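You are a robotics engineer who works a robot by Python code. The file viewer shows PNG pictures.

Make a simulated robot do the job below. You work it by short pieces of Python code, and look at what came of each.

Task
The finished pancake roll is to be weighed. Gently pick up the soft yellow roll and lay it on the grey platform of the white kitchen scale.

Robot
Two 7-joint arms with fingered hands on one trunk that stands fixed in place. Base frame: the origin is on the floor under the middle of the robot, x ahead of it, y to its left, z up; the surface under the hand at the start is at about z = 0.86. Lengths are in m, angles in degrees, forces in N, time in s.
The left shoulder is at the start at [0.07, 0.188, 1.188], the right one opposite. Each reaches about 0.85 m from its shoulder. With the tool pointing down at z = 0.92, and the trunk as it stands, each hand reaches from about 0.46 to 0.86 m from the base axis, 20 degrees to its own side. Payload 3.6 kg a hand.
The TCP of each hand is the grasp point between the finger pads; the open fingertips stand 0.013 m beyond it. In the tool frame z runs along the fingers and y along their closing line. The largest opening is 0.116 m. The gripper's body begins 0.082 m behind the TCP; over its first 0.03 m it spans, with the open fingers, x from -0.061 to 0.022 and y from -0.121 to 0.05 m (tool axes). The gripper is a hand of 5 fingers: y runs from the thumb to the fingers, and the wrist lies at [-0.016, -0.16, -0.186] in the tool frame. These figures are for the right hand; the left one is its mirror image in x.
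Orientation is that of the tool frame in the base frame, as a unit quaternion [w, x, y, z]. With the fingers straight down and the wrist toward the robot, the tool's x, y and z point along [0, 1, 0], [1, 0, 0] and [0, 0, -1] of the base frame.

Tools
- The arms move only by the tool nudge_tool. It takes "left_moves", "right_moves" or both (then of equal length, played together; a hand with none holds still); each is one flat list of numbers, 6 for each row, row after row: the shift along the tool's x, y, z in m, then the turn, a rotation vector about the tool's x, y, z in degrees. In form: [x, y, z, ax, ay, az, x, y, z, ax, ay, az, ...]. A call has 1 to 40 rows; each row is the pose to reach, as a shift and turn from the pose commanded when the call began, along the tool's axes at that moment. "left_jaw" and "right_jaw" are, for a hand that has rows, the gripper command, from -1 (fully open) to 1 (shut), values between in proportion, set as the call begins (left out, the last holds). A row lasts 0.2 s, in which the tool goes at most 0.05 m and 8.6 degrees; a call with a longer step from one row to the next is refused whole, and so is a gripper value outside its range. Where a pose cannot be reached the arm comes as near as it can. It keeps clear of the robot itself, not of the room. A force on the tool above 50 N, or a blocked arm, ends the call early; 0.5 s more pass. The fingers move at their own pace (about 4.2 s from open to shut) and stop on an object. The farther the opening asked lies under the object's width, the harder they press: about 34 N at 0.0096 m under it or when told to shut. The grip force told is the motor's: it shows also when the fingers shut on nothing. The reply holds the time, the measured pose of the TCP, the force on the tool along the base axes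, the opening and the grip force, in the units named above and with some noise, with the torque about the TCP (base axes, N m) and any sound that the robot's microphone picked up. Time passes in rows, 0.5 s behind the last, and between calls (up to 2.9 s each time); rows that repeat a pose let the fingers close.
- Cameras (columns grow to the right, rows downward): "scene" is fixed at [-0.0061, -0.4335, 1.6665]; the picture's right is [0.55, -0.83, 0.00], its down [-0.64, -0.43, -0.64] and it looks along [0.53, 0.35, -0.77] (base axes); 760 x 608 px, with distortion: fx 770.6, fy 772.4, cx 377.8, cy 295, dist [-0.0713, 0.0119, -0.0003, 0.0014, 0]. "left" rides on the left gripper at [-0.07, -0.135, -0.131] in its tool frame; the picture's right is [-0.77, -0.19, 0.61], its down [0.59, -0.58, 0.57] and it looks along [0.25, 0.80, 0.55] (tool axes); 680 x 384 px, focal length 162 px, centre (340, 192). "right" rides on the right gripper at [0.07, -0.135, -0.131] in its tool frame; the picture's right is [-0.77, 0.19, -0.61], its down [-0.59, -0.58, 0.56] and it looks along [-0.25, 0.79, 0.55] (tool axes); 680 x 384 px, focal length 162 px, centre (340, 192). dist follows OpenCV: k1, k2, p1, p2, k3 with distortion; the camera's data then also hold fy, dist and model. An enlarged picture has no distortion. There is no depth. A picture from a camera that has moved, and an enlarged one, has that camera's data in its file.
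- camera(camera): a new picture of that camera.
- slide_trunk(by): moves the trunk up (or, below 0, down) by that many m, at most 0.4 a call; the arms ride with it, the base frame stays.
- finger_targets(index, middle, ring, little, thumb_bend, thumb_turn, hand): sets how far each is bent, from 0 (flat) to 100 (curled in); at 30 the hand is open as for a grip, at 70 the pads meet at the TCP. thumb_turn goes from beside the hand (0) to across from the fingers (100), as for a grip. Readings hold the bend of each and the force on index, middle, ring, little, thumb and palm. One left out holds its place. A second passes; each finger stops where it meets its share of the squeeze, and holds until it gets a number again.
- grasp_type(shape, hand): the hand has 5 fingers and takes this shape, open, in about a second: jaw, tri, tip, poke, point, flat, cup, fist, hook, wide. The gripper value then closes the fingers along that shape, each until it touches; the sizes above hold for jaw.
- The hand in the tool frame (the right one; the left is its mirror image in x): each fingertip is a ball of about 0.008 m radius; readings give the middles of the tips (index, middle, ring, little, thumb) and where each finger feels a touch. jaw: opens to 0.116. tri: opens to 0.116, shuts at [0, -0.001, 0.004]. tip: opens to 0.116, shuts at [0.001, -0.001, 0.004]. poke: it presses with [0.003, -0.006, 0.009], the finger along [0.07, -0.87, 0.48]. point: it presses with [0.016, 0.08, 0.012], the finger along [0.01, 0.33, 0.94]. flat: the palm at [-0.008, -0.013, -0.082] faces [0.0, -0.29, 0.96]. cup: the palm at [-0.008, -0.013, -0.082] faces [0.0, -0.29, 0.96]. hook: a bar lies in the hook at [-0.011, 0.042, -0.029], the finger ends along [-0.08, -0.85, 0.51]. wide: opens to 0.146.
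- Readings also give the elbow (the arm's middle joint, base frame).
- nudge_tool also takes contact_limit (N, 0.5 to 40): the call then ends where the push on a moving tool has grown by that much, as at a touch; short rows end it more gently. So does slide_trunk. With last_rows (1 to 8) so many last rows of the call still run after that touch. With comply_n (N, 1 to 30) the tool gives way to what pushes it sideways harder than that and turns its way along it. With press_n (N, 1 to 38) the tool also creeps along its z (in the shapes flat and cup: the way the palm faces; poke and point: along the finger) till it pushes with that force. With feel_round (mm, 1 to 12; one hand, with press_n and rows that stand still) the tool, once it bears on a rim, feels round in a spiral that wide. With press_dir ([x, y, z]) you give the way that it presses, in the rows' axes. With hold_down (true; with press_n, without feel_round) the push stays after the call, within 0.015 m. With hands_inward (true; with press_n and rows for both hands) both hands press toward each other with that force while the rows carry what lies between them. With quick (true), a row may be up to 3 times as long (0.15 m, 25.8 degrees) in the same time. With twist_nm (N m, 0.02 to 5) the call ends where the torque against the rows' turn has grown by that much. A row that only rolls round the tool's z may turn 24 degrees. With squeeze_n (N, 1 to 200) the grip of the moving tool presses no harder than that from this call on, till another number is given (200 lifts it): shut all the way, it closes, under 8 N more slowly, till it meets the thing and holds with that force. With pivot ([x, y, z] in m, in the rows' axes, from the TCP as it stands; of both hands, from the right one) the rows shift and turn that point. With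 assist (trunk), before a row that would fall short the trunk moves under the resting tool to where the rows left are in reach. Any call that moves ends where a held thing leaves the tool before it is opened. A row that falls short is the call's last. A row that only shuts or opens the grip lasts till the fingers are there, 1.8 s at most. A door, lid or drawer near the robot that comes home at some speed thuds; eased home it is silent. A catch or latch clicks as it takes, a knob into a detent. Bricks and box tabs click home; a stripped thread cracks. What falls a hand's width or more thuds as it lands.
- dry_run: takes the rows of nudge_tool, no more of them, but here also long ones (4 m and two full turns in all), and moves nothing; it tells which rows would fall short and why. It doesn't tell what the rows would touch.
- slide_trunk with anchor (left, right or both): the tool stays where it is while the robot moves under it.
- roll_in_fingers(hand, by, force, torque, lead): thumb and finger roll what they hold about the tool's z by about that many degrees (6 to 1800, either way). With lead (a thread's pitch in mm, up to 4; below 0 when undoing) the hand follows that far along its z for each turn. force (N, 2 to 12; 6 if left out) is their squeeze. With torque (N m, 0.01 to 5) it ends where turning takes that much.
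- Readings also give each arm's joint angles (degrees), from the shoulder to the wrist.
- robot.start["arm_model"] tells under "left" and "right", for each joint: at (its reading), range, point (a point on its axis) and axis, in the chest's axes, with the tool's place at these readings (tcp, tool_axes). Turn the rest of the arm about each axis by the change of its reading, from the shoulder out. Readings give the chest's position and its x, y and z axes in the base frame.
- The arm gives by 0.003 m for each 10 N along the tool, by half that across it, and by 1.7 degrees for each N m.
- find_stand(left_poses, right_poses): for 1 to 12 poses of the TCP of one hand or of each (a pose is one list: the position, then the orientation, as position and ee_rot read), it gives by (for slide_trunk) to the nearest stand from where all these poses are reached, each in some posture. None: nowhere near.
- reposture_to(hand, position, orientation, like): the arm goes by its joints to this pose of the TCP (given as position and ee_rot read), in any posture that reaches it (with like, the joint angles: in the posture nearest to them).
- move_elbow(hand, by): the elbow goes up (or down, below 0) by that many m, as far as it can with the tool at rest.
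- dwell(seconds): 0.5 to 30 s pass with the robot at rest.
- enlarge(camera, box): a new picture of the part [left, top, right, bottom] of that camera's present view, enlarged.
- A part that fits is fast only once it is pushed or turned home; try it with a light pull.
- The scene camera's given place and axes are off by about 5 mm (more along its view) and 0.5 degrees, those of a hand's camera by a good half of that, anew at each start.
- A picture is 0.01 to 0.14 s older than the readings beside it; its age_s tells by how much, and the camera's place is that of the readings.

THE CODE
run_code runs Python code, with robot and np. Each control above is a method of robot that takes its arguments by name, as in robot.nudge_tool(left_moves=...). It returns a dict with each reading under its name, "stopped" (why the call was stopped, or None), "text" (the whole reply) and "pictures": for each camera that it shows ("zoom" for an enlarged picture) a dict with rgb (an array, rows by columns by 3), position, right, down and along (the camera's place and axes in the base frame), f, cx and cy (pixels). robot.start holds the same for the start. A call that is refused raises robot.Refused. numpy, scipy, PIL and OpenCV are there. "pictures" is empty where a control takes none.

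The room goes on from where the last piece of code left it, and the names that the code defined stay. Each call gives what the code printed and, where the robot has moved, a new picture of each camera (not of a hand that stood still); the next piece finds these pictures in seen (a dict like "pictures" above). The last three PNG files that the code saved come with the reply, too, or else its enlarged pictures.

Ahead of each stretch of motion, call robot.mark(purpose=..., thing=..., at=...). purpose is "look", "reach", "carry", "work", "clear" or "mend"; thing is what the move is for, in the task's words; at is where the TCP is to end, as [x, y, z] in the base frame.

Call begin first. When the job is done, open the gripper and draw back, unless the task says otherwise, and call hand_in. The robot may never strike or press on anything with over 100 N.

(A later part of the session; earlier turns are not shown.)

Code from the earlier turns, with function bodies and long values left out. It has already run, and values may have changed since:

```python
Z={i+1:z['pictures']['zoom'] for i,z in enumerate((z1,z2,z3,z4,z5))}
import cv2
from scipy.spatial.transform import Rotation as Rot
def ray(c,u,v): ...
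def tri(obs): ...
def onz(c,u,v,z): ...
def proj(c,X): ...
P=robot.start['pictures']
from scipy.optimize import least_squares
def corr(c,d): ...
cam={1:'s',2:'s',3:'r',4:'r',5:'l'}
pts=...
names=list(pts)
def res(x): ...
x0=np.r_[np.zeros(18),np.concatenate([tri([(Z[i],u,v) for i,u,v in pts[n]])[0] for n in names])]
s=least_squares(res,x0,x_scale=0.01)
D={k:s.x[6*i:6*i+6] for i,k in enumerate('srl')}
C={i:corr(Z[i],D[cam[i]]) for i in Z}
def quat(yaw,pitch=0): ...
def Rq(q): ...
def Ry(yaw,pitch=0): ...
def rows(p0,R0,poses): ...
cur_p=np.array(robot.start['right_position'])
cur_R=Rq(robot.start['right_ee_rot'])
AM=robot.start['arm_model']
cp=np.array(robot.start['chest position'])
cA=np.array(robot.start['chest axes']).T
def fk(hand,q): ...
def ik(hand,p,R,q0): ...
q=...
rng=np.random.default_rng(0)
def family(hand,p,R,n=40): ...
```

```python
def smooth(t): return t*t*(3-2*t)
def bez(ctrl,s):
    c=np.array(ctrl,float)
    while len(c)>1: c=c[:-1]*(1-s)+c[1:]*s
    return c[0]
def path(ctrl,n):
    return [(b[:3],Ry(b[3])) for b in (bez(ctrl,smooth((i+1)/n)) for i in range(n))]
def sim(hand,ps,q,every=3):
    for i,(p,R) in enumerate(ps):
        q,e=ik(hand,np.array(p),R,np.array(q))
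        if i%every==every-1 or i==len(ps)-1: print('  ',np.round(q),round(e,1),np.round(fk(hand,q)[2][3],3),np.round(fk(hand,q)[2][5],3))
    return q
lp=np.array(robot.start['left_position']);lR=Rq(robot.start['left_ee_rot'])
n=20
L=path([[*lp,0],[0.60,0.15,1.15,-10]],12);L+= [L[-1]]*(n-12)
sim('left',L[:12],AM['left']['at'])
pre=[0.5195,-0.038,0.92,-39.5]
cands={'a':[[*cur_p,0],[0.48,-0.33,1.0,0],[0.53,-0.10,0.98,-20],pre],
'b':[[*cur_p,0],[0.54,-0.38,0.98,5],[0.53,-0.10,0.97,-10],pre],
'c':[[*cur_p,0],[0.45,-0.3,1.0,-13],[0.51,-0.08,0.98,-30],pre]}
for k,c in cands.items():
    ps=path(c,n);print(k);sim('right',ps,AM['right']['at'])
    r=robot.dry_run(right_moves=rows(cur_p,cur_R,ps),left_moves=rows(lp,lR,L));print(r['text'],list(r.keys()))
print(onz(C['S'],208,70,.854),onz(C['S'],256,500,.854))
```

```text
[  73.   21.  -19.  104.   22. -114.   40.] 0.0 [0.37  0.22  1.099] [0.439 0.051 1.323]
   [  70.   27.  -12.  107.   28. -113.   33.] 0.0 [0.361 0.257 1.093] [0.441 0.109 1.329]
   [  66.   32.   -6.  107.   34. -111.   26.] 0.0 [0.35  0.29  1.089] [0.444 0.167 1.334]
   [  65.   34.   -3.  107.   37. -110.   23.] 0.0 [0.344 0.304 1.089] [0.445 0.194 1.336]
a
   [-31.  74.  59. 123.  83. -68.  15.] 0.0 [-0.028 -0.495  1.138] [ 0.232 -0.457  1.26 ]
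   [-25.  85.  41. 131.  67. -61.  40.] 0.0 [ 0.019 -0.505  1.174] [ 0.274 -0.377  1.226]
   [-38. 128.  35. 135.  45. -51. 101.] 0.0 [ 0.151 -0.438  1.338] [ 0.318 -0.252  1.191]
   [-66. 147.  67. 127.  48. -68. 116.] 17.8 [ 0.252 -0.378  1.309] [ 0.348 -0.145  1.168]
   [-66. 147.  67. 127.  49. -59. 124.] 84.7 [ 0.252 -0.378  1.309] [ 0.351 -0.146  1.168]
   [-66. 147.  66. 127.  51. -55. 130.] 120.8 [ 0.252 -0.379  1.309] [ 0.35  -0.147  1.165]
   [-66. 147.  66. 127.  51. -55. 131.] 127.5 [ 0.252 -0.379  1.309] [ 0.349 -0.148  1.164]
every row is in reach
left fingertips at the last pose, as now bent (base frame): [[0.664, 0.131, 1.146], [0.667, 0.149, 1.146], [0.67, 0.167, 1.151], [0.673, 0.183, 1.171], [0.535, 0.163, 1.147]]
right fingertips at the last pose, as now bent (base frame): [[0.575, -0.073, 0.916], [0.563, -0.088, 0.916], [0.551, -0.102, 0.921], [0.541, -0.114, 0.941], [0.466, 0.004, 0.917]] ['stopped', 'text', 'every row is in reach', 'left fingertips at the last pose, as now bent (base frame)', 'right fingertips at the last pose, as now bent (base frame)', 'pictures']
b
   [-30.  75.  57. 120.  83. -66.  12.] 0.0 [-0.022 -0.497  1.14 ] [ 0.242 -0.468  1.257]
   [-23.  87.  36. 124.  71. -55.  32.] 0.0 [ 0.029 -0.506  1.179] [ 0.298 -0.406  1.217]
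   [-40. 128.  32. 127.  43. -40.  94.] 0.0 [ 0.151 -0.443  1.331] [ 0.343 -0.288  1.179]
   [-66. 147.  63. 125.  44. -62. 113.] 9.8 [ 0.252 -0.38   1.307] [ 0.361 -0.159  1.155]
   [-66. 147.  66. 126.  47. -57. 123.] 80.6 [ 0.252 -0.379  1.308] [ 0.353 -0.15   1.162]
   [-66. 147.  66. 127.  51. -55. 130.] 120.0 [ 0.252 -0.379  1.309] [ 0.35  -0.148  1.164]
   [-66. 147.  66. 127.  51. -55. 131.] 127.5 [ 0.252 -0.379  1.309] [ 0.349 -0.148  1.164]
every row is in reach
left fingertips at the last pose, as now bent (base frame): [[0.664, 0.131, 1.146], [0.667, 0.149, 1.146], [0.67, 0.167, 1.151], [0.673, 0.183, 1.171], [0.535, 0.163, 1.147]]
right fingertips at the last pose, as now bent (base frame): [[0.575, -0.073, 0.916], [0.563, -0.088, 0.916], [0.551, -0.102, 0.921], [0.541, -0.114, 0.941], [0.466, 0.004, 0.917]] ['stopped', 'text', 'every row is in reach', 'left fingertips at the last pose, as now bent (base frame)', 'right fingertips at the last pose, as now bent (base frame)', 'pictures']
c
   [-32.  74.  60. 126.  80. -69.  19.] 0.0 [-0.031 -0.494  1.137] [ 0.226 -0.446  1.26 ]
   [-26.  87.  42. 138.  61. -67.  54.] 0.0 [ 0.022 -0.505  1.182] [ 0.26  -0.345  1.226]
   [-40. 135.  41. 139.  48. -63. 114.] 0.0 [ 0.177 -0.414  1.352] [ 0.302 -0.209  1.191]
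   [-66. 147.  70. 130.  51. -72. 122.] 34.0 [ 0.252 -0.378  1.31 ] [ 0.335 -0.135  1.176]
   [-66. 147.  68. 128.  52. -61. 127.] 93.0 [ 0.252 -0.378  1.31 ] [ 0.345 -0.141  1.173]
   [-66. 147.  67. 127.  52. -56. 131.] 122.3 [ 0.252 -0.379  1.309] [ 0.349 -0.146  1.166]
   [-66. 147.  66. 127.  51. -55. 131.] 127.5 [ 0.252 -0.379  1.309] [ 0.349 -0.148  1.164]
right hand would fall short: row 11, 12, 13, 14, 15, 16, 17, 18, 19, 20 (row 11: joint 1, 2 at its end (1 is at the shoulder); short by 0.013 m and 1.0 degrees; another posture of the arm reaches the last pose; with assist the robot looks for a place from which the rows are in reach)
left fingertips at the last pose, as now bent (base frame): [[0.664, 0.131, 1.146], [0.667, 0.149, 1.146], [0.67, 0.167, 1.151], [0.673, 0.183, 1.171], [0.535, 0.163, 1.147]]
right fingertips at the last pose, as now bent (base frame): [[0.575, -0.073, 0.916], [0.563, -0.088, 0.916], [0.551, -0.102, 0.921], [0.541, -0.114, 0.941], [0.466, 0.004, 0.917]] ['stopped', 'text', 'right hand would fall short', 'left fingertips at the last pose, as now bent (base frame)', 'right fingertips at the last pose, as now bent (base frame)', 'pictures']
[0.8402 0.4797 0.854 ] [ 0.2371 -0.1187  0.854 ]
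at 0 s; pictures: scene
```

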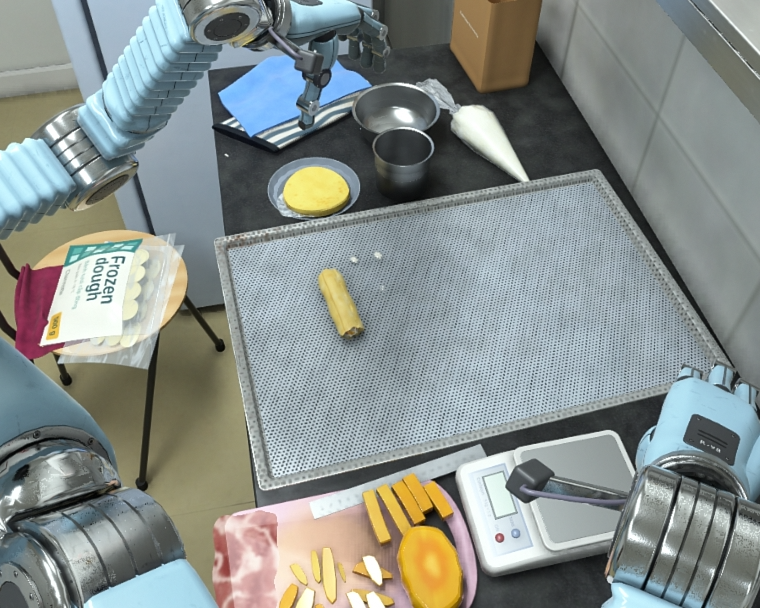

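```python
q0=np.array(AM['right']['at'])
for like in ([90,29,-95,105,49,-105,138],[82,29,-85,105,40,-111,130],[100,27,-106,105,57,-95,145]):
    q1,e=ik('right',np.array(pre[:3]),Ry(pre[3]),np.array(like,float));print(q1,e)
    for t in np.linspace(0,1,11):
        p,R,J=fk('right',q0+(q1-q0)*t);print('  ',np.round(p,3),np.round((Rot.from_matrix(R)*Ry(0).inv()).as_euler('ZYX',degrees=True)),np.round(J[3],3),np.round(J[5],3))
print('wall',onz(C['S'],536,42,.854),onz(C['S'],735,367,.854))
```

```text
[  94.0893   30.8511  -91.1089  107.2426   53.3763 -107.0677  135.3735] 0.0002614930779251671
   [ 0.373 -0.468  1.09 ] [ 0.  0. -0.] [-0.038 -0.492  1.132] [ 0.213 -0.484  1.276]
   [ 0.393 -0.434  1.032] [-5.  6. 14.] [-0.007 -0.489  1.088] [ 0.248 -0.483  1.225]
   [ 0.419 -0.378  0.984] [-7. 15. 26.] [ 0.036 -0.48   1.051] [ 0.294 -0.46   1.18 ]
   [ 0.444 -0.306  0.949] [-6. 24. 34.] [ 0.088 -0.465  1.025] [ 0.346 -0.414  1.147]
   [ 0.462 -0.226  0.926] [-4. 33. 38.] [ 0.146 -0.444  1.011] [ 0.393 -0.349  1.128]
   [ 0.469 -0.149  0.912] [-5. 40. 36.] [ 0.204 -0.416  1.012] [ 0.427 -0.269  1.123]
   [ 0.467 -0.084  0.902] [-11.  44.  28.] [ 0.26  -0.383  1.027] [ 0.444 -0.183  1.126]
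   [ 0.463 -0.039  0.893] [-20.  43.  15.] [ 0.308 -0.346  1.056] [ 0.442 -0.1    1.13 ]
   [ 0.466 -0.018  0.887] [-30.  34.   4.] [ 0.346 -0.306  1.095] [ 0.425 -0.029  1.13 ]
   [ 0.484 -0.02   0.893] [-36.  19.  -1.] [ 0.372 -0.264  1.144] [0.403 0.023 1.121]
   [ 0.52  -0.038  0.92 ] [-39.  -0.   0.] [ 0.383 -0.224  1.197] [0.386 0.051 1.106]
[  85.0905   30.2306  -81.2874  107.198    44.7632 -114.6098  128.3824] 0.00024663336299550855
   [ 0.373 -0.468  1.09 ] [ 0.  0. -0.] [-0.038 -0.492  1.132] [ 0.213 -0.484  1.276]
   [ 0.388 -0.442  1.03 ] [-6.  7. 13.] [-0.01  -0.488  1.089] [ 0.245 -0.485  1.226]
   [ 0.41  -0.396  0.979] [-9. 15. 23.] [ 0.028 -0.48   1.052] [ 0.287 -0.466  1.181]
   [ 0.434 -0.334  0.94 ] [-9. 25. 30.] [ 0.076 -0.466  1.024] [ 0.335 -0.426  1.146]
   [ 0.453 -0.263  0.913] [-9. 33. 32.] [ 0.13  -0.446  1.007] [ 0.382 -0.367  1.124]
   [ 0.465 -0.192  0.896] [-11.  40.  30.] [ 0.185 -0.42   1.003] [ 0.419 -0.292  1.115]
   [ 0.47  -0.129  0.886] [-17.  43.  22.] [ 0.24  -0.389  1.011] [ 0.441 -0.21   1.116]
   [ 0.472 -0.08   0.881] [-25.  41.  12.] [ 0.289 -0.354  1.032] [ 0.445 -0.127  1.121]
   [ 0.478 -0.05   0.882] [-32.  32.   3.] [ 0.33  -0.315  1.064] [ 0.432 -0.051  1.124]
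   [ 0.493 -0.038  0.892] [-37.  18.  -1.] [ 0.36  -0.275  1.105] [0.409 0.01  1.119]
   [ 0.52  -0.038  0.92 ] [-39.  -0.   0.] [ 0.379 -0.234  1.151] [0.386 0.051 1.106]
[ 104.5663   29.5451 -102.5512  107.1595   61.9107  -97.1812  141.7582] 0.00030212258113390087
   [ 0.373 -0.468  1.09 ] [ 0.  0. -0.] [-0.038 -0.492  1.132] [ 0.213 -0.484  1.276]
   [ 0.398 -0.425  1.033] [-5.  6. 16.] [-0.004 -0.489  1.086] [ 0.252 -0.481  1.222]
   [ 0.429 -0.358  0.989] [-5. 14. 30.] [ 0.044 -0.479  1.048] [ 0.302 -0.453  1.177]
   [ 0.456 -0.273  0.959] [-2. 23. 39.] [ 0.102 -0.462  1.023] [ 0.357 -0.4    1.146]
   [ 0.471 -0.182  0.943] [ 2. 32. 44.] [ 0.165 -0.438  1.014] [ 0.404 -0.326  1.131]
   [ 0.47  -0.097  0.932] [ 3. 40. 43.] [ 0.227 -0.407  1.021] [ 0.435 -0.238  1.13 ]
   [ 0.458 -0.029  0.92 ] [-2. 46. 35.] [ 0.283 -0.37   1.044] [ 0.445 -0.148  1.135]
   [0.446 0.012 0.905] [-14.  45.  20.] [ 0.33  -0.33   1.082] [ 0.435 -0.066  1.138]
   [0.447 0.021 0.89 ] [-26.  36.   6.] [ 0.363 -0.287  1.131] [ 0.413 -0.002  1.133]
   [0.471 0.002 0.889] [-34.  20.  -1.] [ 0.38  -0.243  1.187] [0.393 0.038 1.12 ]
   [ 0.52  -0.038  0.92 ] [-39.  -0.   0.] [ 0.381 -0.201  1.247] [0.386 0.051 1.106]
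wall [1.2552 0.0197 0.854 ] [ 0.7151 -0.5205  0.854 ]
at 0 s; pictures: none, as the robot has not moved
```

```python
cands={'d':[[*cur_p,0],[0.60,-0.42,1.08,5],[0.55,-0.10,1.0,-5],pre],
'e':[[*cur_p,0],[0.64,-0.40,1.06,15],[0.57,-0.10,0.99,0],pre],
'f':[[*cur_p,0],[0.60,-0.40,0.95,15],[0.57,-0.10,0.96,0],pre],
'g':[[*cur_p,0],[0.56,-0.30,1.05,30],[0.56,-0.08,0.99,10],pre]}
for k,c in cands.items():
    ps=path(c,22);print(k);sim('right',ps,AM['right']['at'])
    r=robot.dry_run(right_moves=rows(cur_p,cur_R,ps),left_moves=rows(lp,lR,L+L[-2:]));print(r['text'].split('\n')[0])
```

```text
d
   [-29.  77.  58. 117.  86. -68.  10.] 0.0 [-0.015 -0.499  1.15 ] [ 0.246 -0.476  1.273]
   [-25.  92.  43. 114.  83. -55.  22.] 0.0 [ 0.036 -0.504  1.205] [ 0.312 -0.437  1.264]
   [-31. 118.  34. 117.  71. -38.  57.] 0.0 [ 0.112 -0.468  1.31 ] [ 0.365 -0.346  1.241]
   [-46. 142.  45. 120.  53. -46. 100.] 0.0 [ 0.209 -0.388  1.354] [ 0.385 -0.215  1.204]
   [-66. 147.  68. 123.  48. -60. 113.] 41.7 [ 0.252 -0.378  1.309] [ 0.37  -0.15   1.177]
   [-66. 147.  67. 126.  49. -56. 125.] 99.3 [ 0.252 -0.379  1.309] [ 0.354 -0.147  1.168]
   [-66. 147.  66. 127.  51. -55. 131.] 125.7 [ 0.252 -0.379  1.309] [ 0.349 -0.148  1.164]
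   [-66. 147.  66. 127.  51. -55. 131.] 127.5 [ 0.252 -0.379  1.309] [ 0.349 -0.148  1.164]
every row is in reach
e
   [-29.  78.  57. 116.  87. -67.   9.] 0.0 [-0.011 -0.5    1.151] [ 0.252 -0.478  1.271]
   [-23.  95.  37. 111.  87. -50.  17.] 0.0 [ 0.05  -0.503  1.218] [ 0.33  -0.441  1.256]
   [-35. 124.  32. 111.  76. -27.  50.] 0.0 [ 0.136 -0.451  1.328] [ 0.39  -0.353  1.229]
   [-51. 143.  47. 115.  51. -39.  95.] 0.0 [ 0.221 -0.386  1.345] [ 0.406 -0.223  1.194]
   [-66. 147.  66. 121.  46. -54. 111.] 44.4 [ 0.252 -0.379  1.309] [ 0.38  -0.159  1.171]
   [-66. 147.  66. 125.  48. -54. 124.] 100.1 [ 0.252 -0.379  1.309] [ 0.358 -0.15   1.166]
   [-66. 147.  66. 127.  51. -55. 131.] 125.8 [ 0.252 -0.379  1.309] [ 0.35  -0.148  1.164]
   [-66. 147.  66. 127.  51. -55. 131.] 127.5 [ 0.252 -0.379  1.309] [ 0.349 -0.148  1.164]
every row is in reach
f
   [-29.  76.  56. 118.  85. -66.   9.] 0.0 [-0.019 -0.497  1.141] [ 0.246 -0.478  1.255]
   [-20.  88.  32. 115.  79. -50.  18.] 0.0 [ 0.035 -0.506  1.177] [ 0.315 -0.441  1.213]
   [ 18.  82.  -7. 119.  58. -57.  37.] 0.0 [ 0.123 -0.496  1.136] [ 0.372 -0.353  1.173]
   [ 38.  61. -26. 124.  35. -81.  55.] 0.0 [ 0.218 -0.437  1.061] [ 0.394 -0.223  1.146]
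   [  50.   40.  -40.  122.   16. -106.   71.] 0.0 [ 0.291 -0.34   1.022] [ 0.39  -0.09   1.129]
   [  72.   35.  -67.  114.   29. -115.  107.] 0.0 [ 0.357 -0.282  1.1  ] [0.385 0.006 1.116]
   [  84.   31.  -80.  108.   43. -115.  127.] 0.0 [ 0.378 -0.238  1.147] [0.385 0.049 1.107]
   [  85.   30.  -81.  107.   44. -115.  128.] 0.0 [ 0.379 -0.235  1.149] [0.386 0.051 1.106]
every row is in reach
g
   [-29.  76.  58. 119.  88. -68.   8.] 0.0 [-0.018 -0.498  1.144] [ 0.242 -0.47   1.269]
   [-23.  90.  41. 119.  87. -54.  14.] 0.0 [ 0.034 -0.505  1.194] [ 0.304 -0.42   1.252]
   [-32. 120.  32. 120.  75. -28.  46.] 0.0 [ 0.119 -0.462  1.317] [ 0.359 -0.328  1.225]
   [-51. 142.  49. 121.  47. -38.  94.] 0.0 [ 0.216 -0.392  1.342] [ 0.38  -0.208  1.191]
   [-66. 147.  66. 123.  44. -52. 109.] 43.7 [ 0.252 -0.379  1.309] [ 0.368 -0.154  1.169]
   [-66. 147.  66. 126.  47. -53. 123.] 99.5 [ 0.252 -0.379  1.309] [ 0.355 -0.149  1.165]
   [-66. 147.  66. 127.  51. -55. 131.] 125.7 [ 0.252 -0.379  1.309] [ 0.349 -0.148  1.164]
   [-66. 147.  66. 127.  51. -55. 131.] 127.5 [ 0.252 -0.379  1.309] [ 0.349 -0.148  1.164]
every row is in reach
at 0 s; pictures: scene
```

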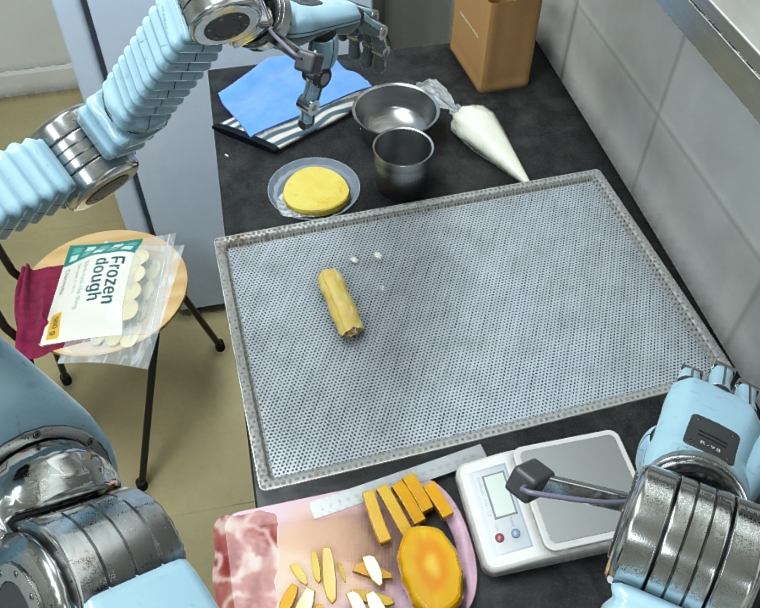

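```python
ps=path([[*cur_p,0],[0.58,-0.40,0.95,12],[0.56,-0.10,0.96,-2],pre],22)
RM=rows(cur_p,cur_R,ps);LM=rows(lp,lR,L+L[-2:])
a=np.array(RM).reshape(-1,6);print(np.linalg.norm(np.diff(a[:,:3],axis=0),axis=1).max(),np.abs(np.diff(a[:,5])).max())
t=robot.dry_run(right_moves=RM,left_moves=LM)['text'];print(t)
if t.startswith('every row'):
    robot.mark(purpose='reach',thing='soft yellow roll',at=pre[:3])
    r=robot.nudge_tool(right_moves=RM,left_moves=LM,right_jaw=-0.12)
    print(r['text'])
    cmd_p,cmd_R=np.array(pre[:3]),Ry(pre[3])
```

```text
0.03902018710232659 4.6753807776953344
every row is in reach
left fingertips at the last pose, as now bent (base frame): [[0.664, 0.131, 1.146], [0.667, 0.149, 1.146], [0.67, 0.167, 1.151], [0.673, 0.183, 1.171], [0.535, 0.163, 1.147]]
right fingertips at the last pose, as now bent (base frame): [[0.575, -0.073, 0.916], [0.563, -0.088, 0.916], [0.551, -0.102, 0.921], [0.541, -0.114, 0.941], [0.466, 0.004, 0.917]]
time: 5.4
left_position: [0.6007, 0.151, 1.1508]
left_ee_rot: [0.002, 0.766, 0.643, 0.002]
left_contact_force: [0.2, 0.1, 0.2]
left_ft_torque: [0.0, 0.0, -0.02]
left_grip_width: 0.116
left_finger_force: 0.0
left_shape: jaw
left_bend: [30.0, 30.0, 30.0, 30.0, 30.0, 98.0]
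left_finger forces: [0.0, 0.1, 0.0, 0.0, 0.0, 0.0]
left_fingertips: [[-0.0097, 0.0666, 0.0045], [0.0094, 0.0665, 0.0052], [0.0278, 0.0664, 0.0003], [0.0444, 0.0659, -0.0204], [-0.0003, -0.0667, 0.004]]
left_joint angles: [66.9, 46.3, -13.6, 106.9, 48.7, -101.1, 32.7]
left_elbow: [0.3297, 0.3543, 1.125]
right_position: [0.5202, -0.039, 0.9209]
right_ee_rot: [0.0, 0.903, 0.429, 0.001]
right_contact_force: [0.7, -0.1, -0.1]
right_ft_torque: [-0.02, 0.02, 0.03]
right_grip_width: 0.0644
right_finger_force: 0.1
right_shape: jaw
right_bend: [48.0, 48.0, 48.0, 48.0, 48.0, 100.0]
right_finger forces: [0.1, 0.1, 0.1, 0.1, 0.0, 0.0]
right_fingertips: [[0.0087, 0.0402, 0.0045], [-0.0093, 0.0398, 0.0044], [-0.0271, 0.041, -0.0002], [-0.0446, 0.0439, -0.0172], [-0.0003, -0.0413, 0.0048]]
right_joint angles: [85.5, 30.5, -81.8, 107.7, 44.9, -114.5, 128.8]
right_elbow: [0.3815, -0.2335, 1.1527]
left joints allow a turn about the tool's z of: [80.0, -110.0]
right joints allow a turn about the tool's z of: [80.0, -180.0]
trunk travel left (down, up): [-0.371, 0.392]
chest position: [0.0303, -0.0001, 1.1777]
chest axes: [[0.995, -0.0001, -0.1001], [0.0001, 1.0, -0.0001], [0.1001, 0.0001, 0.995]]
at 5 s; pictures: scene, right, left
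```

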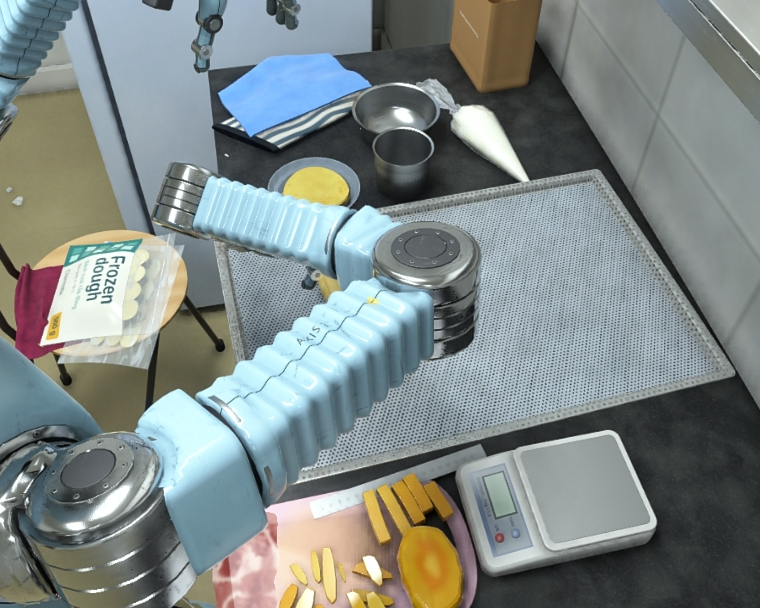

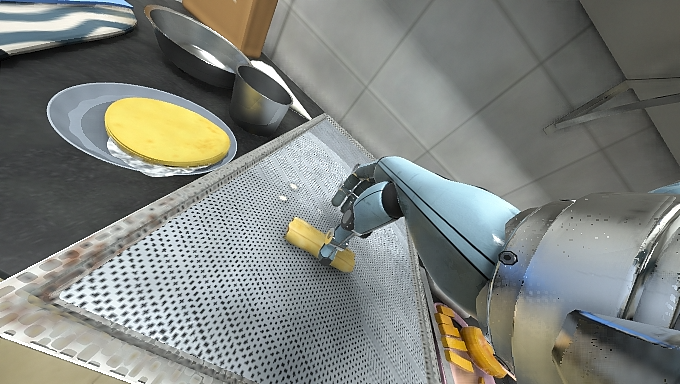

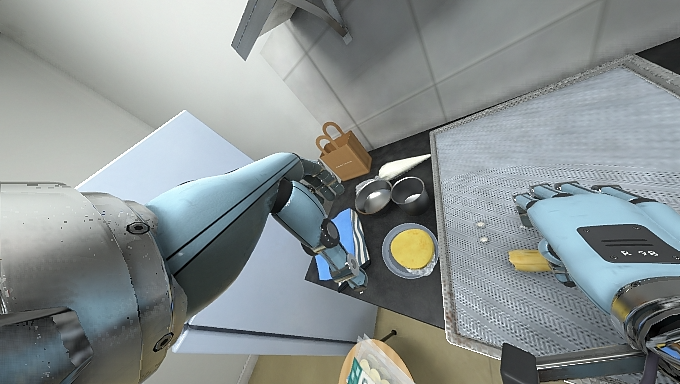

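```python
Z[6]=robot.enlarge(camera='right',box=[255,170,385,285])['pictures']['zoom']
Z[7]=robot.enlarge(camera='left',box=[465,205,585,285])['pictures']['zoom']
Z[8]=robot.enlarge(camera='scene',box=[440,400,680,600])['pictures']['zoom']
cam.update({6:'r',7:'l',8:'s'})
r_pre=r
for i in (6,7):
    c=corr(Z[i],D[cam[i]])
    print(i,{n:proj(c,s.x[18+3*j:21+3*j]).round() for j,n in enumerate(names[:6])})
tips=np.array(r['right_position'])+Rq(r['right_ee_rot']).apply(r['right_fingertips']);print(tips,[proj(Z[6],t).round() for t in tips])
```

```text
6 {'d1': array([203.,  86.]), 'd2': array([239.,  48.]), 'd3': array([327., 130.]), 'sf': array([249., 148.]), 'sn': array([445., 278.]), 'cn': array([437., 317.])}
7 {'d1': array([140., 163.]), 'd2': array([123.,  90.]), 'd3': array([325., 101.]), 'sf': array([264., 222.]), 'sn': array([767., 214.]), 'cn': array([814., 282.])}
[[ 0.5569 -0.0576  0.9165]
 [ 0.5452 -0.0713  0.9165]
 [ 0.5349 -0.0859  0.9211]
 [ 0.526  -0.1013  0.9381]
 [ 0.488  -0.0131  0.9161]] [array([398.,  97.]), array([430., 122.]), array([468., 138.]), array([525., 136.]), array([368., 275.])]
at 5 s; pictures: 030_zoom.png, 031_zoom.png, 032_zoom.png
```

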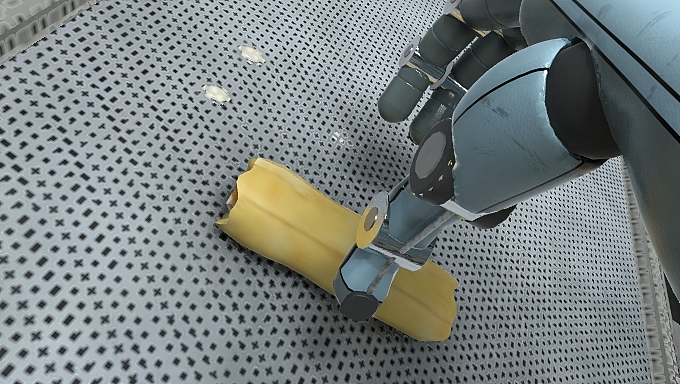

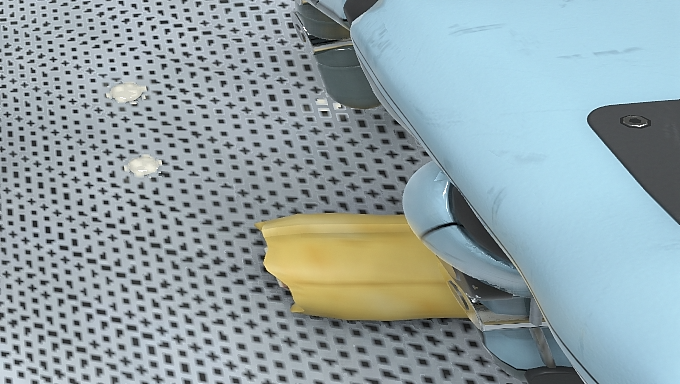

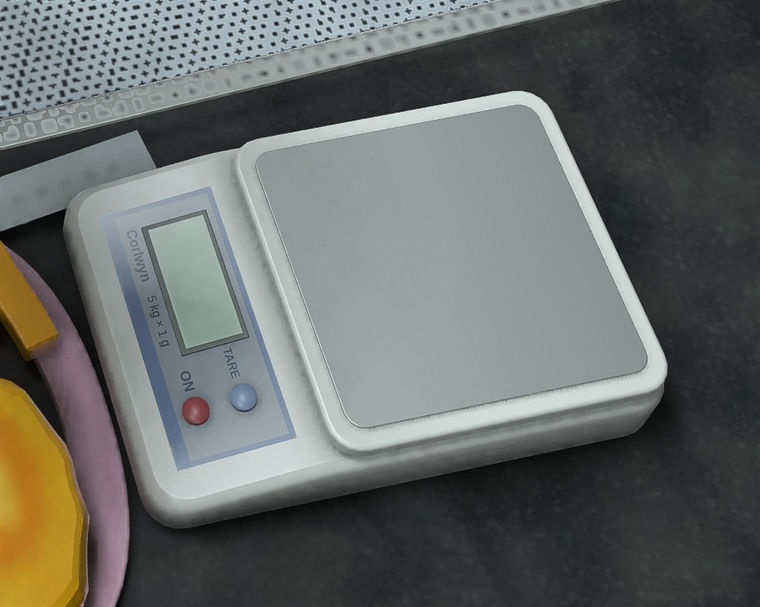

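```python
def corr(c,d):
    c=dict(c);A=np.array([c['right'],c['down'],c['along']]).T
    c['position']=c['position']+A@d[:3]
    B=A@Rot.from_rotvec(d[3:]).as_matrix()
    c['right'],c['down'],c['along']=B.T
    return c
Z['R2']=seen['right'];Z['L2']=seen['left'];cam.update(R2='r',L2='l')
pts['d1']+=[(6,217,94),(7,143,165)];pts['d2']+=[(6,252,54),(7,126,93)];pts['d3']+=[(6,340,139),(7,329,105)]
pts['sf']+=[(6,254,159),(7,259,225)];pts['sn']+=[(6,458,285)]
pts['traycorner']+=[('R2',326,113.5),('L2',429.5,130.5)]
def ba():
    global names,s,D,C
    names=list(pts)
    def res(x):
        D={k:x[6*i:6*i+6] for i,k in enumerate('srl')};r=[]
        CC={i:corr(Z[i],D[cam[i]]) for i in Z}
        for k,s in zip('srl',(1,.55,.55)):
            r+=list(D[k][:3]/(0.004*s))+list(D[k][3:]/np.radians(.4*s))
        for j,n in enumerate(names):
            X=x[18+3*j:21+3*j]
            for i,u,v in pts[n]:
                r+=list((proj(CC[i],X)-[u,v])/(1.0 if isinstance(i,str) or i==3 else 4 if i==1 else 2))
        return np.array(r)
    x0=np.r_[np.zeros(18),np.concatenate([tri([(Z[i],u,v) for i,u,v in pts[n]])[0] for n in names])]
    s=least_squares(res,x0,x_scale=0.01,loss='soft_l1');print(s.cost)
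    D={k:s.x[6*i:6*i+6] for i,k in enumerate('srl')};print(D)
    for j,n in enumerate(names):print(n,s.x[18+3*j:21+3*j])
    C={i:corr(Z[i],D[cam[i]]) for i in Z}
ba()
# silhouette fit of an elliptic cylinder
def hull(i):
    h=cv2.cvtColor(Z[i]['rgb'],cv2.COLOR_RGB2HSV);m=((h[...,0]>15)&(h[...,0]<35)&(h[...,1]>70)).astype(np.uint8)
    if i==5:m[:,:100]=0
    if i==4:m[:50]=0
    if i==6:m[:255,352:]=0
    n,lab,st,_=cv2.connectedComponentsWithStats(m);m=np.isin(lab,[k for k in range(1,n) if st[k,4]>1500])
    v,u=np.nonzero(m);return np.c_[u,v]
H={i:hull(i) for i in (1,4,5,6)}
ang=np.linspace(0,2*np.pi,72,endpoint=False);dirs=np.c_[np.cos(ang),np.sin(ang)]
def cyl(x):
    c=x[:3];a=np.array([np.cos(x[3]),np.sin(x[3]),0]);b=np.array([a[1],-a[0],0])
    return [c+e*x[4]/2*a+np.cos(t)*x[5]/2*b+np.array([0,0,np.sin(t)*x[6]/2]) for e in(-1,1) for t in ang[::2]]
def rf(x):
    o=[]
    for i in H:
        U=np.array([proj(C[i],X) for X in cyl(x)]);sc=np.linalg.norm(C[i]['position']-x[:3])/C[i]['f']*1000
        o+=list(((U@dirs.T).max(0)-(H[i]@dirs.T).max(0))*sc)
    return o
f=least_squares(rf,[0.517,-0.041,0.868,0.88,0.11,0.035,0.024],x_scale=0.01);print(f.x,np.degrees(f.x[3]),np.std(f.fun))
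```

```text
14.308803171748504
{'s': array([-0.0003,  0.001 ,  0.0098,  0.0006,  0.0108,  0.0008]), 'r': array([-0.0007, -0.0007, -0.0013,  0.0006, -0.0021, -0.0063]), 'l': array([-0.0006,  0.001 , -0.0012, -0.0034,  0.0014,  0.0001])}
d1 [ 0.5941 -0.0078  0.8569]
d2 [ 0.6197 -0.031   0.857 ]
d3 [ 0.5717 -0.0696  0.8577]
sf [ 0.55   -0.0068  0.8783]
sn [ 0.4843 -0.0912  0.8793]
cn [ 0.4703 -0.0801  0.8772]
red [ 0.3347 -0.3691  0.884 ]
blue [ 0.3456 -0.3815  0.8905]
l1 [ 0.3844 -0.3207  0.8881]
l2 [ 0.3514 -0.3554  0.8815]
l3 [ 0.4036 -0.3373  0.8876]
l4 [ 0.3666 -0.3732  0.8895]
ruler [ 0.4347 -0.2949  0.8587]
traycorner [ 0.9538 -0.2243  0.869 ]
mango [ 0.3266 -0.3066  0.8717]
[ 0.5097 -0.0436  0.8701  0.9237  0.1068  0.0309  0.0205] 52.92542951535321 1.5551545595297325
at 5 s; pictures: none, as the robot has not moved
```

```python
g=[0.5118,-0.0402,0.871,-37.3]
ps=path([pre,[g[0],g[1],0.895,g[3]],g],7)
robot.mark(purpose='reach',thing='soft yellow roll',at=g[:3])
r=robot.nudge_tool(right_moves=rows(cmd_p,cmd_R,ps),contact_limit=4)
def show(r):
    print('stopped',r['stopped']);print('\n'.join(l for l in r['text'].split('\n') if not l.startswith(('left','chest','trunk'))))
show(r);cmd_p,cmd_R=np.array(g[:3]),Ry(g[3])
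_=robot.enlarge(camera='right',box=[265,145,395,260]);_=robot.enlarge(camera='left',box=[465,205,585,295])
```

```text
stopped stopped in row 7 (right hand): the force on the tool changed by as much as was asked; the commanded pose now lies on the row's line, as far along as the tool got
time: 8.3
right_position: [0.5113, -0.0401, 0.8739]
right_ee_rot: [0.001, 0.896, 0.444, 0.0]
right_contact_force: [0.0, 0.1, 2.2]
right_ft_torque: [0.02, -0.08, 0.01]
right_grip_width: 0.0644
right_finger_force: 0.0
right_shape: jaw
right_bend: [48.0, 48.0, 48.0, 48.0, 48.0, 100.0]
right_finger forces: [1.5, 0.1, 0.0, 0.0, 0.4, 0.0]
right_fingertips: [[0.0095, 0.0388, 0.0042], [-0.0093, 0.0398, 0.0044], [-0.0271, 0.041, -0.0002], [-0.0446, 0.0439, -0.0172], [-0.0003, -0.0413, 0.0048]]
right_touch: [[0.0131, 0.0404, 0.0135], -, -, -, -]
right_joint angles: [89.4, 29.6, -94.7, 107.8, 47.4, -104.6, 137.2]
right_elbow: [0.3798, -0.2259, 1.1694]
right joints allow a turn about the tool's z of: [80.0, -180.0]
stopped in row 7 (right hand): the force on the tool changed by as much as was asked; the commanded pose now lies on the row's line, as far along as the tool got
at 8 s; pictures: scene, right, 034_zoom.png, 035_zoom.png
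```

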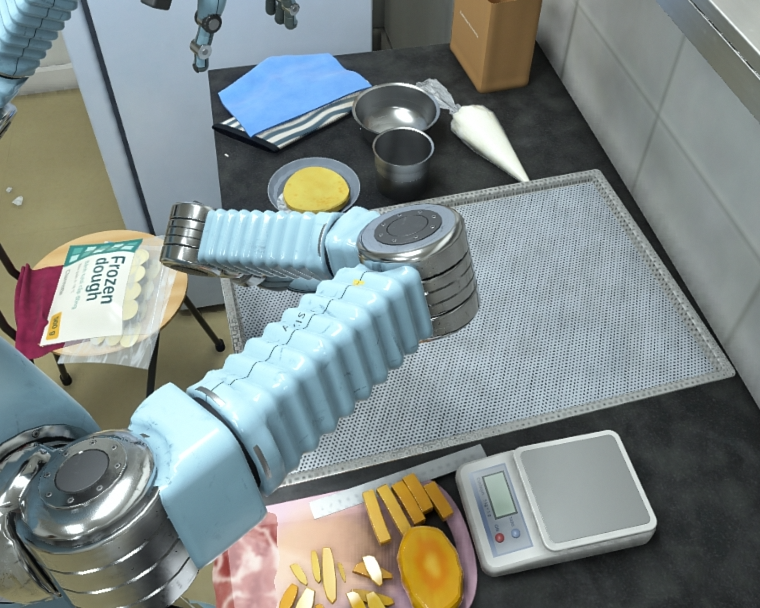

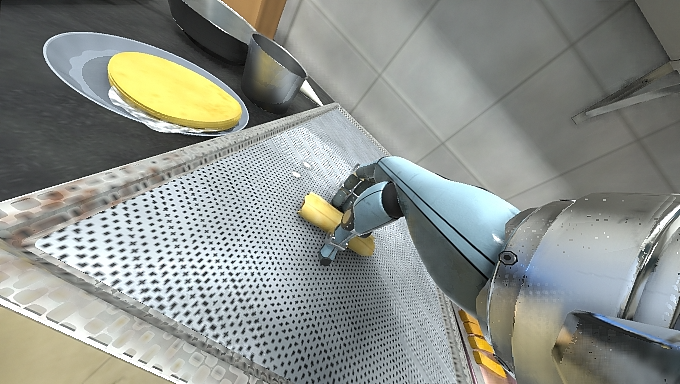

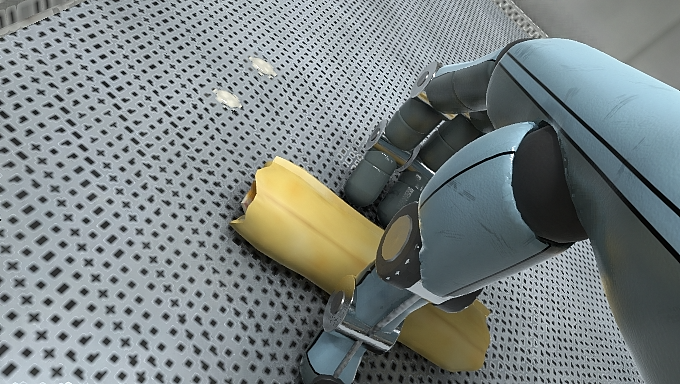

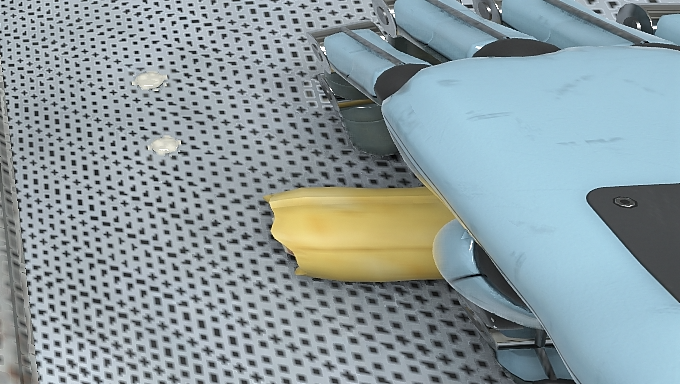

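```python
robot.mark(purpose='reach',thing='soft yellow roll',at=[0.5115,-0.0402,0.875])
r=robot.nudge_tool(right_moves=[0,0,-0.0013,0,0,0]*5,right_jaw=0.68,squeeze_n=3)
show(r)
_=robot.enlarge(camera='right',box=[265,145,395,260]);_=robot.enlarge(camera='left',box=[465,205,585,295])
```

```text
stopped None
time: 9.6
right_position: [0.5119, -0.0397, 0.8758]
right_ee_rot: [-0.002, 0.896, 0.444, 0.0]
right_contact_force: [-0.3, 0.1, 0.1]
right_mean force: [0.29, -0.15, -0.24]
right_ft_torque: [0.01, 0.01, -0.01]
right_grip_width: 0.0221
right_finger_force: 2.9
right_shape: jaw
right_bend: [62.0, 62.0, 65.0, 66.0, 62.0, 100.0]
right_finger forces: [0.0, 0.0, 0.0, 0.0, 0.0, 0.0]
right_fingertips: [[0.0084, 0.0194, 0.0051], [-0.0096, 0.0192, 0.0052], [-0.0271, 0.015, -0.0006], [-0.0443, 0.0167, -0.0164], [0.0, -0.0195, 0.0063]]
right_joint angles: [89.5, 29.7, -94.5, 107.7, 47.6, -104.7, 137.0]
right_elbow: [0.3827, -0.2245, 1.1708]
right joints allow a turn about the tool's z of: [80.0, -180.0]
at 10 s; pictures: scene, right, 038_zoom.png, 039_zoom.png
```

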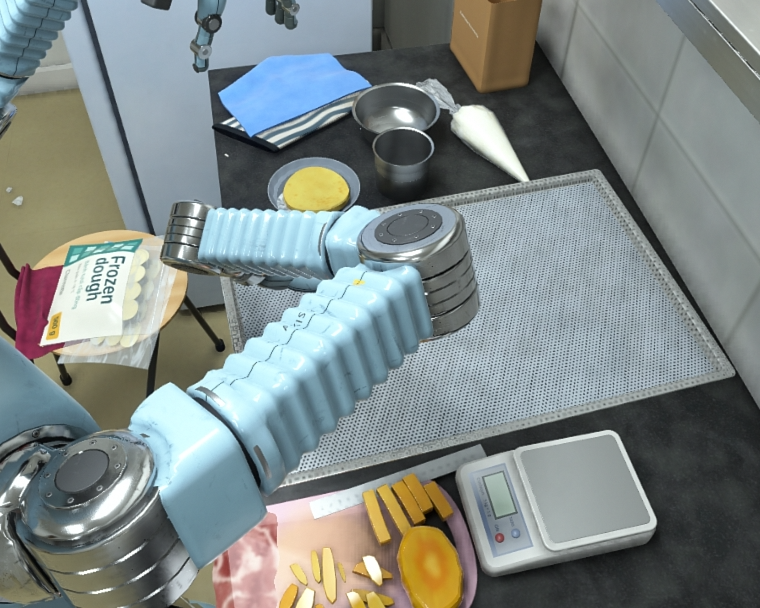

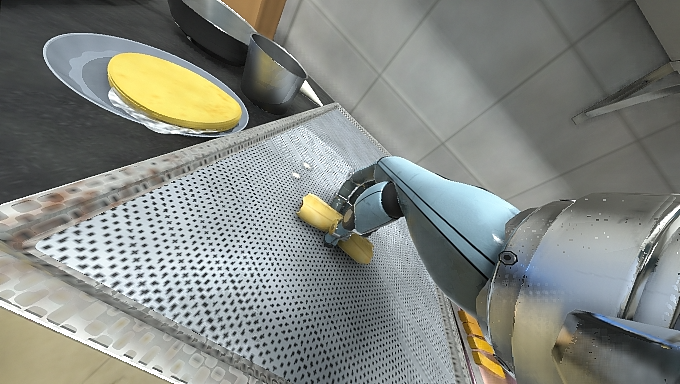

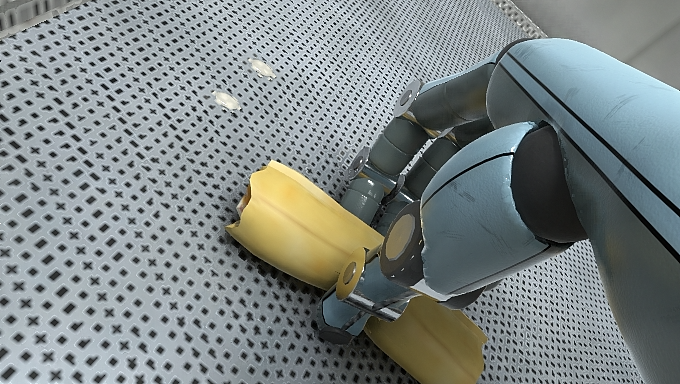

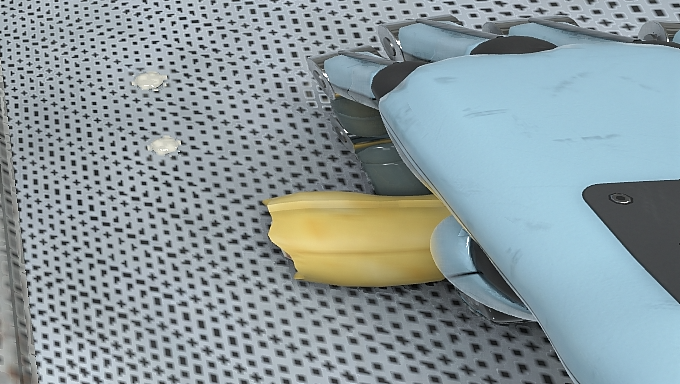

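```python
cmd_p=np.array([0.5118,-0.0402,0.8752])
up=[0.5105,-0.046,0.918,-37.0]
ps=path([[*cmd_p,g[3]],[g[0],g[1],0.90,g[3]],up],7)
robot.mark(purpose='carry',thing='soft yellow roll',at=[0.431,-0.417,0.91])
r=robot.nudge_tool(right_moves=rows(cmd_p,cmd_R,ps))
show(r);cmd_p,cmd_R=np.array(up[:3]),Ry(up[3])
Z[9]=robot.enlarge(camera='right',box=[270,165,400,280])['pictures']['zoom'];Z[10]=robot.enlarge(camera='left',box=[475,205,595,295])['pictures']['zoom'];cam.update({9:'r',10:'l'})
_=robot.enlarge(camera='scene',box=[270,230,400,350])
```

```text
stopped None
time: 11.2
right_position: [0.5095, -0.0452, 0.919]
right_ee_rot: [-0.002, 0.896, 0.444, 0.002]
right_contact_force: [0.2, 0.2, -1.0]
right_ft_torque: [0.0, 0.02, 0.02]
right_grip_width: 0.022
right_finger_force: 2.8
right_shape: jaw
right_bend: [62.0, 62.0, 65.0, 66.0, 68.0, 100.0]
right_finger forces: [0.1, 0.0, 0.0, 0.0, 0.1, 0.1]
right_fingertips: [[0.0081, 0.0196, 0.0047], [-0.0096, 0.0192, 0.0052], [-0.0271, 0.015, -0.0006], [-0.0443, 0.0167, -0.0164], [0.0007, -0.0187, 0.0064]]
right_joint angles: [99.0, 32.8, -97.5, 111.9, 56.1, -101.9, 139.4]
right_elbow: [0.3798, -0.2273, 1.225]
right joints allow a turn about the tool's z of: [90.0, -190.0]
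at 11 s; pictures: scene, right, 042_zoom.png, 043_zoom.png, 044_zoom.png
```

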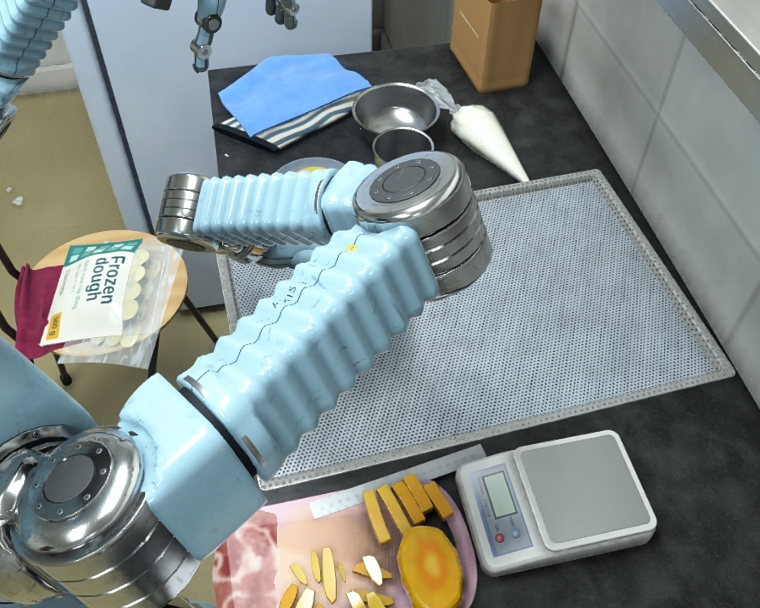

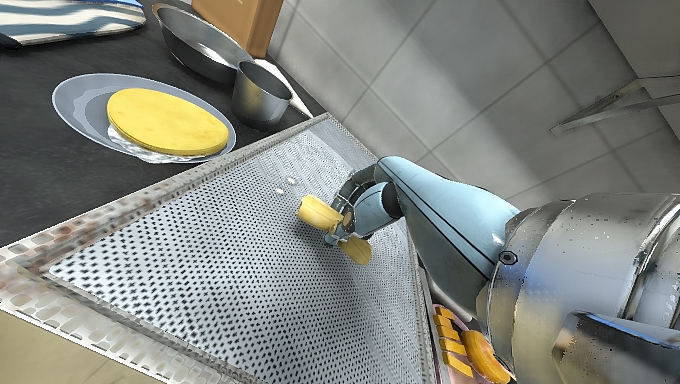

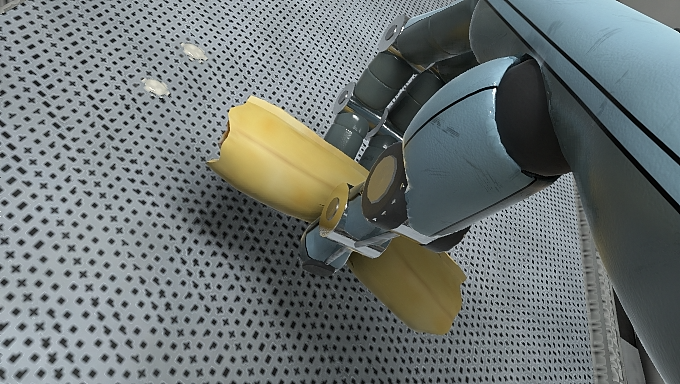

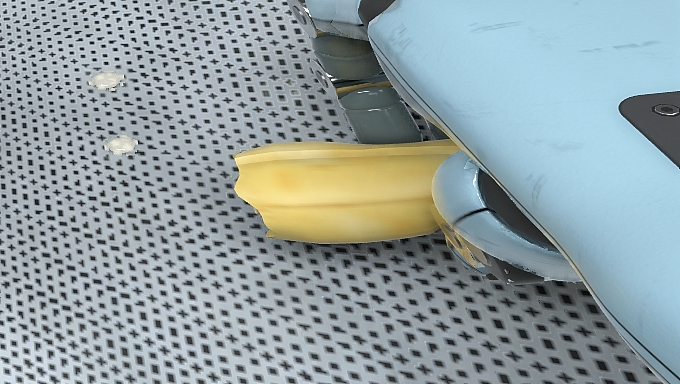

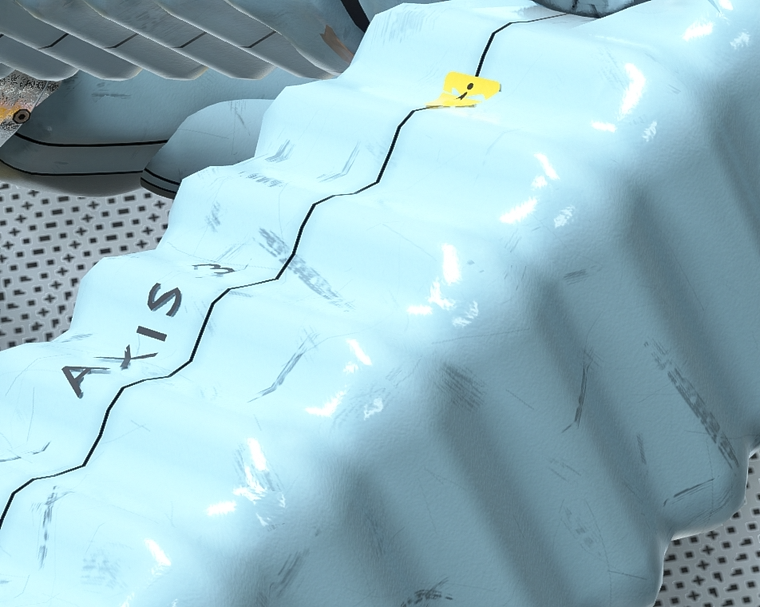

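```python
def corners(c,edges,z):
    Ls=[(onz(c,*a,z)[:2],onz(c,*b,z)[:2]) for a,b in edges];out=[]
    for (a,b),(c2,d) in zip(Ls,Ls[1:]+Ls[:1]):
        t=np.linalg.solve(np.c_[b-a,c2-d],c2-a);out.append(a+t[0]*(b-a))
    return np.array(out)
E8=[((275,150),(515,105)),((539,118),(645,352)),((635,374),(370,427)),((345,413),(257,172))]
for z in (0.885,0.895,0.905):
    K=corners(C[8],E8,z);print(z,K.mean(0),K.ravel(),np.linalg.norm(K-np.roll(K,1,0),axis=1))
above=[0.431,-0.417,0.942,-1]
cands={'a':[up,[0.515,-0.10,0.96,-18],[0.50,-0.38,0.97,0],above],'b':[up,[0.50,-0.13,0.955,-24],[0.45,-0.36,0.965,-5],above]}
for k,c in cands.items():
    ps=path(c,22);print(k);sim('right',ps,r['right_joint angles'])
    print(robot.dry_run(right_moves=rows(cmd_p,cmd_R,ps+[([0.431,-0.417,0.905],Ry(-1)),([0.42,-0.42,1.03],Ry(-1))]))['text'])
```

```text
0.885 [ 0.4363 -0.4196] [ 0.5152 -0.4211  0.4371 -0.4986  0.3578 -0.4181  0.435  -0.3406] [0.1137 0.11   0.113  0.1094]
0.895 [ 0.4306 -0.4198] [ 0.5085 -0.4212  0.4314 -0.4977  0.3532 -0.4183  0.4293 -0.3418] [0.1122 0.1086 0.1115 0.108 ]
0.905 [ 0.4249 -0.4199] [ 0.5018 -0.4214  0.4258 -0.4969  0.3485 -0.4185  0.4237 -0.3429] [0.1107 0.1072 0.11   0.1066]
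a
   [ 100.   36.  -98.  115.   54. -100.  137.] 0.0 [ 0.378 -0.242  1.232] [0.369 0.02  1.11 ]
   [ 101.   47. -101.  124.   49.  -94.  131.] 0.0 [ 0.359 -0.297  1.252] [ 0.361 -0.038  1.124]
   [ 101.   68. -106.  135.   38.  -80.  119.] 0.0 [ 0.296 -0.39   1.273] [ 0.348 -0.14   1.137]
   [ 100.   94. -112.  137.   30.  -57.   99.] 0.0 [ 0.18  -0.468  1.279] [ 0.332 -0.262  1.144]
   [  98.  111. -115.  131.   34.  -35.   78.] 0.0 [ 0.087 -0.489  1.276] [ 0.311 -0.362  1.142]
   [  94.  119. -116.  127.   40.  -24.   65.] 0.0 [ 0.045 -0.488  1.274] [ 0.287 -0.415  1.135]
   [  92.  122. -116.  127.   40.  -20.   62.] 0.0 [ 0.028 -0.486  1.275] [ 0.272 -0.43   1.129]
   [  92.  122. -116.  127.   40.  -20.   62.] 0.0 [ 0.027 -0.486  1.275] [ 0.271 -0.43   1.128]
every row is in reach
right fingertips at the last pose, as now bent (base frame): [[0.438, -0.412, 1.027], [0.438, -0.43, 1.027], [0.434, -0.447, 1.032], [0.435, -0.464, 1.048], [0.4, -0.42, 1.026]]
b
   [  99.   36.  -98.  115.   55. -101.  138.] 0.0 [ 0.378 -0.244  1.231] [0.368 0.019 1.11 ]
   [ 100.   48. -101.  126.   50.  -96.  134.] 0.0 [ 0.359 -0.299  1.25 ] [ 0.354 -0.04   1.122]
   [ 101.   68. -106.  138.   39.  -85.  124.] 0.0 [ 0.297 -0.39   1.271] [ 0.332 -0.138  1.134]
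   [  99.   95. -112.  142.   28.  -64.  105.] 0.0 [ 0.176 -0.47   1.278] [ 0.308 -0.252  1.14 ]
   [  97.  113. -115.  137.   29.  -40.   84.] 0.0 [ 0.074 -0.489  1.275] [ 0.288 -0.35   1.139]
   [  93.  120. -115.  130.   36.  -25.   69.] 0.0 [ 0.036 -0.487  1.275] [ 0.276 -0.408  1.134]
   [  90.  121. -114.  127.   39.  -20.   63.] 0.0 [ 0.029 -0.486  1.277] [ 0.271 -0.429  1.129]
   [  90.  122. -114.  127.   39.  -20.   63.] 0.0 [ 0.029 -0.486  1.277] [ 0.271 -0.43   1.128]
every row is in reach
right fingertips at the last pose, as now bent (base frame): [[0.438, -0.412, 1.027], [0.438, -0.43, 1.027], [0.434, -0.447, 1.032], [0.435, -0.464, 1.048], [0.4, -0.42, 1.026]]
at 11 s; pictures: scene
```

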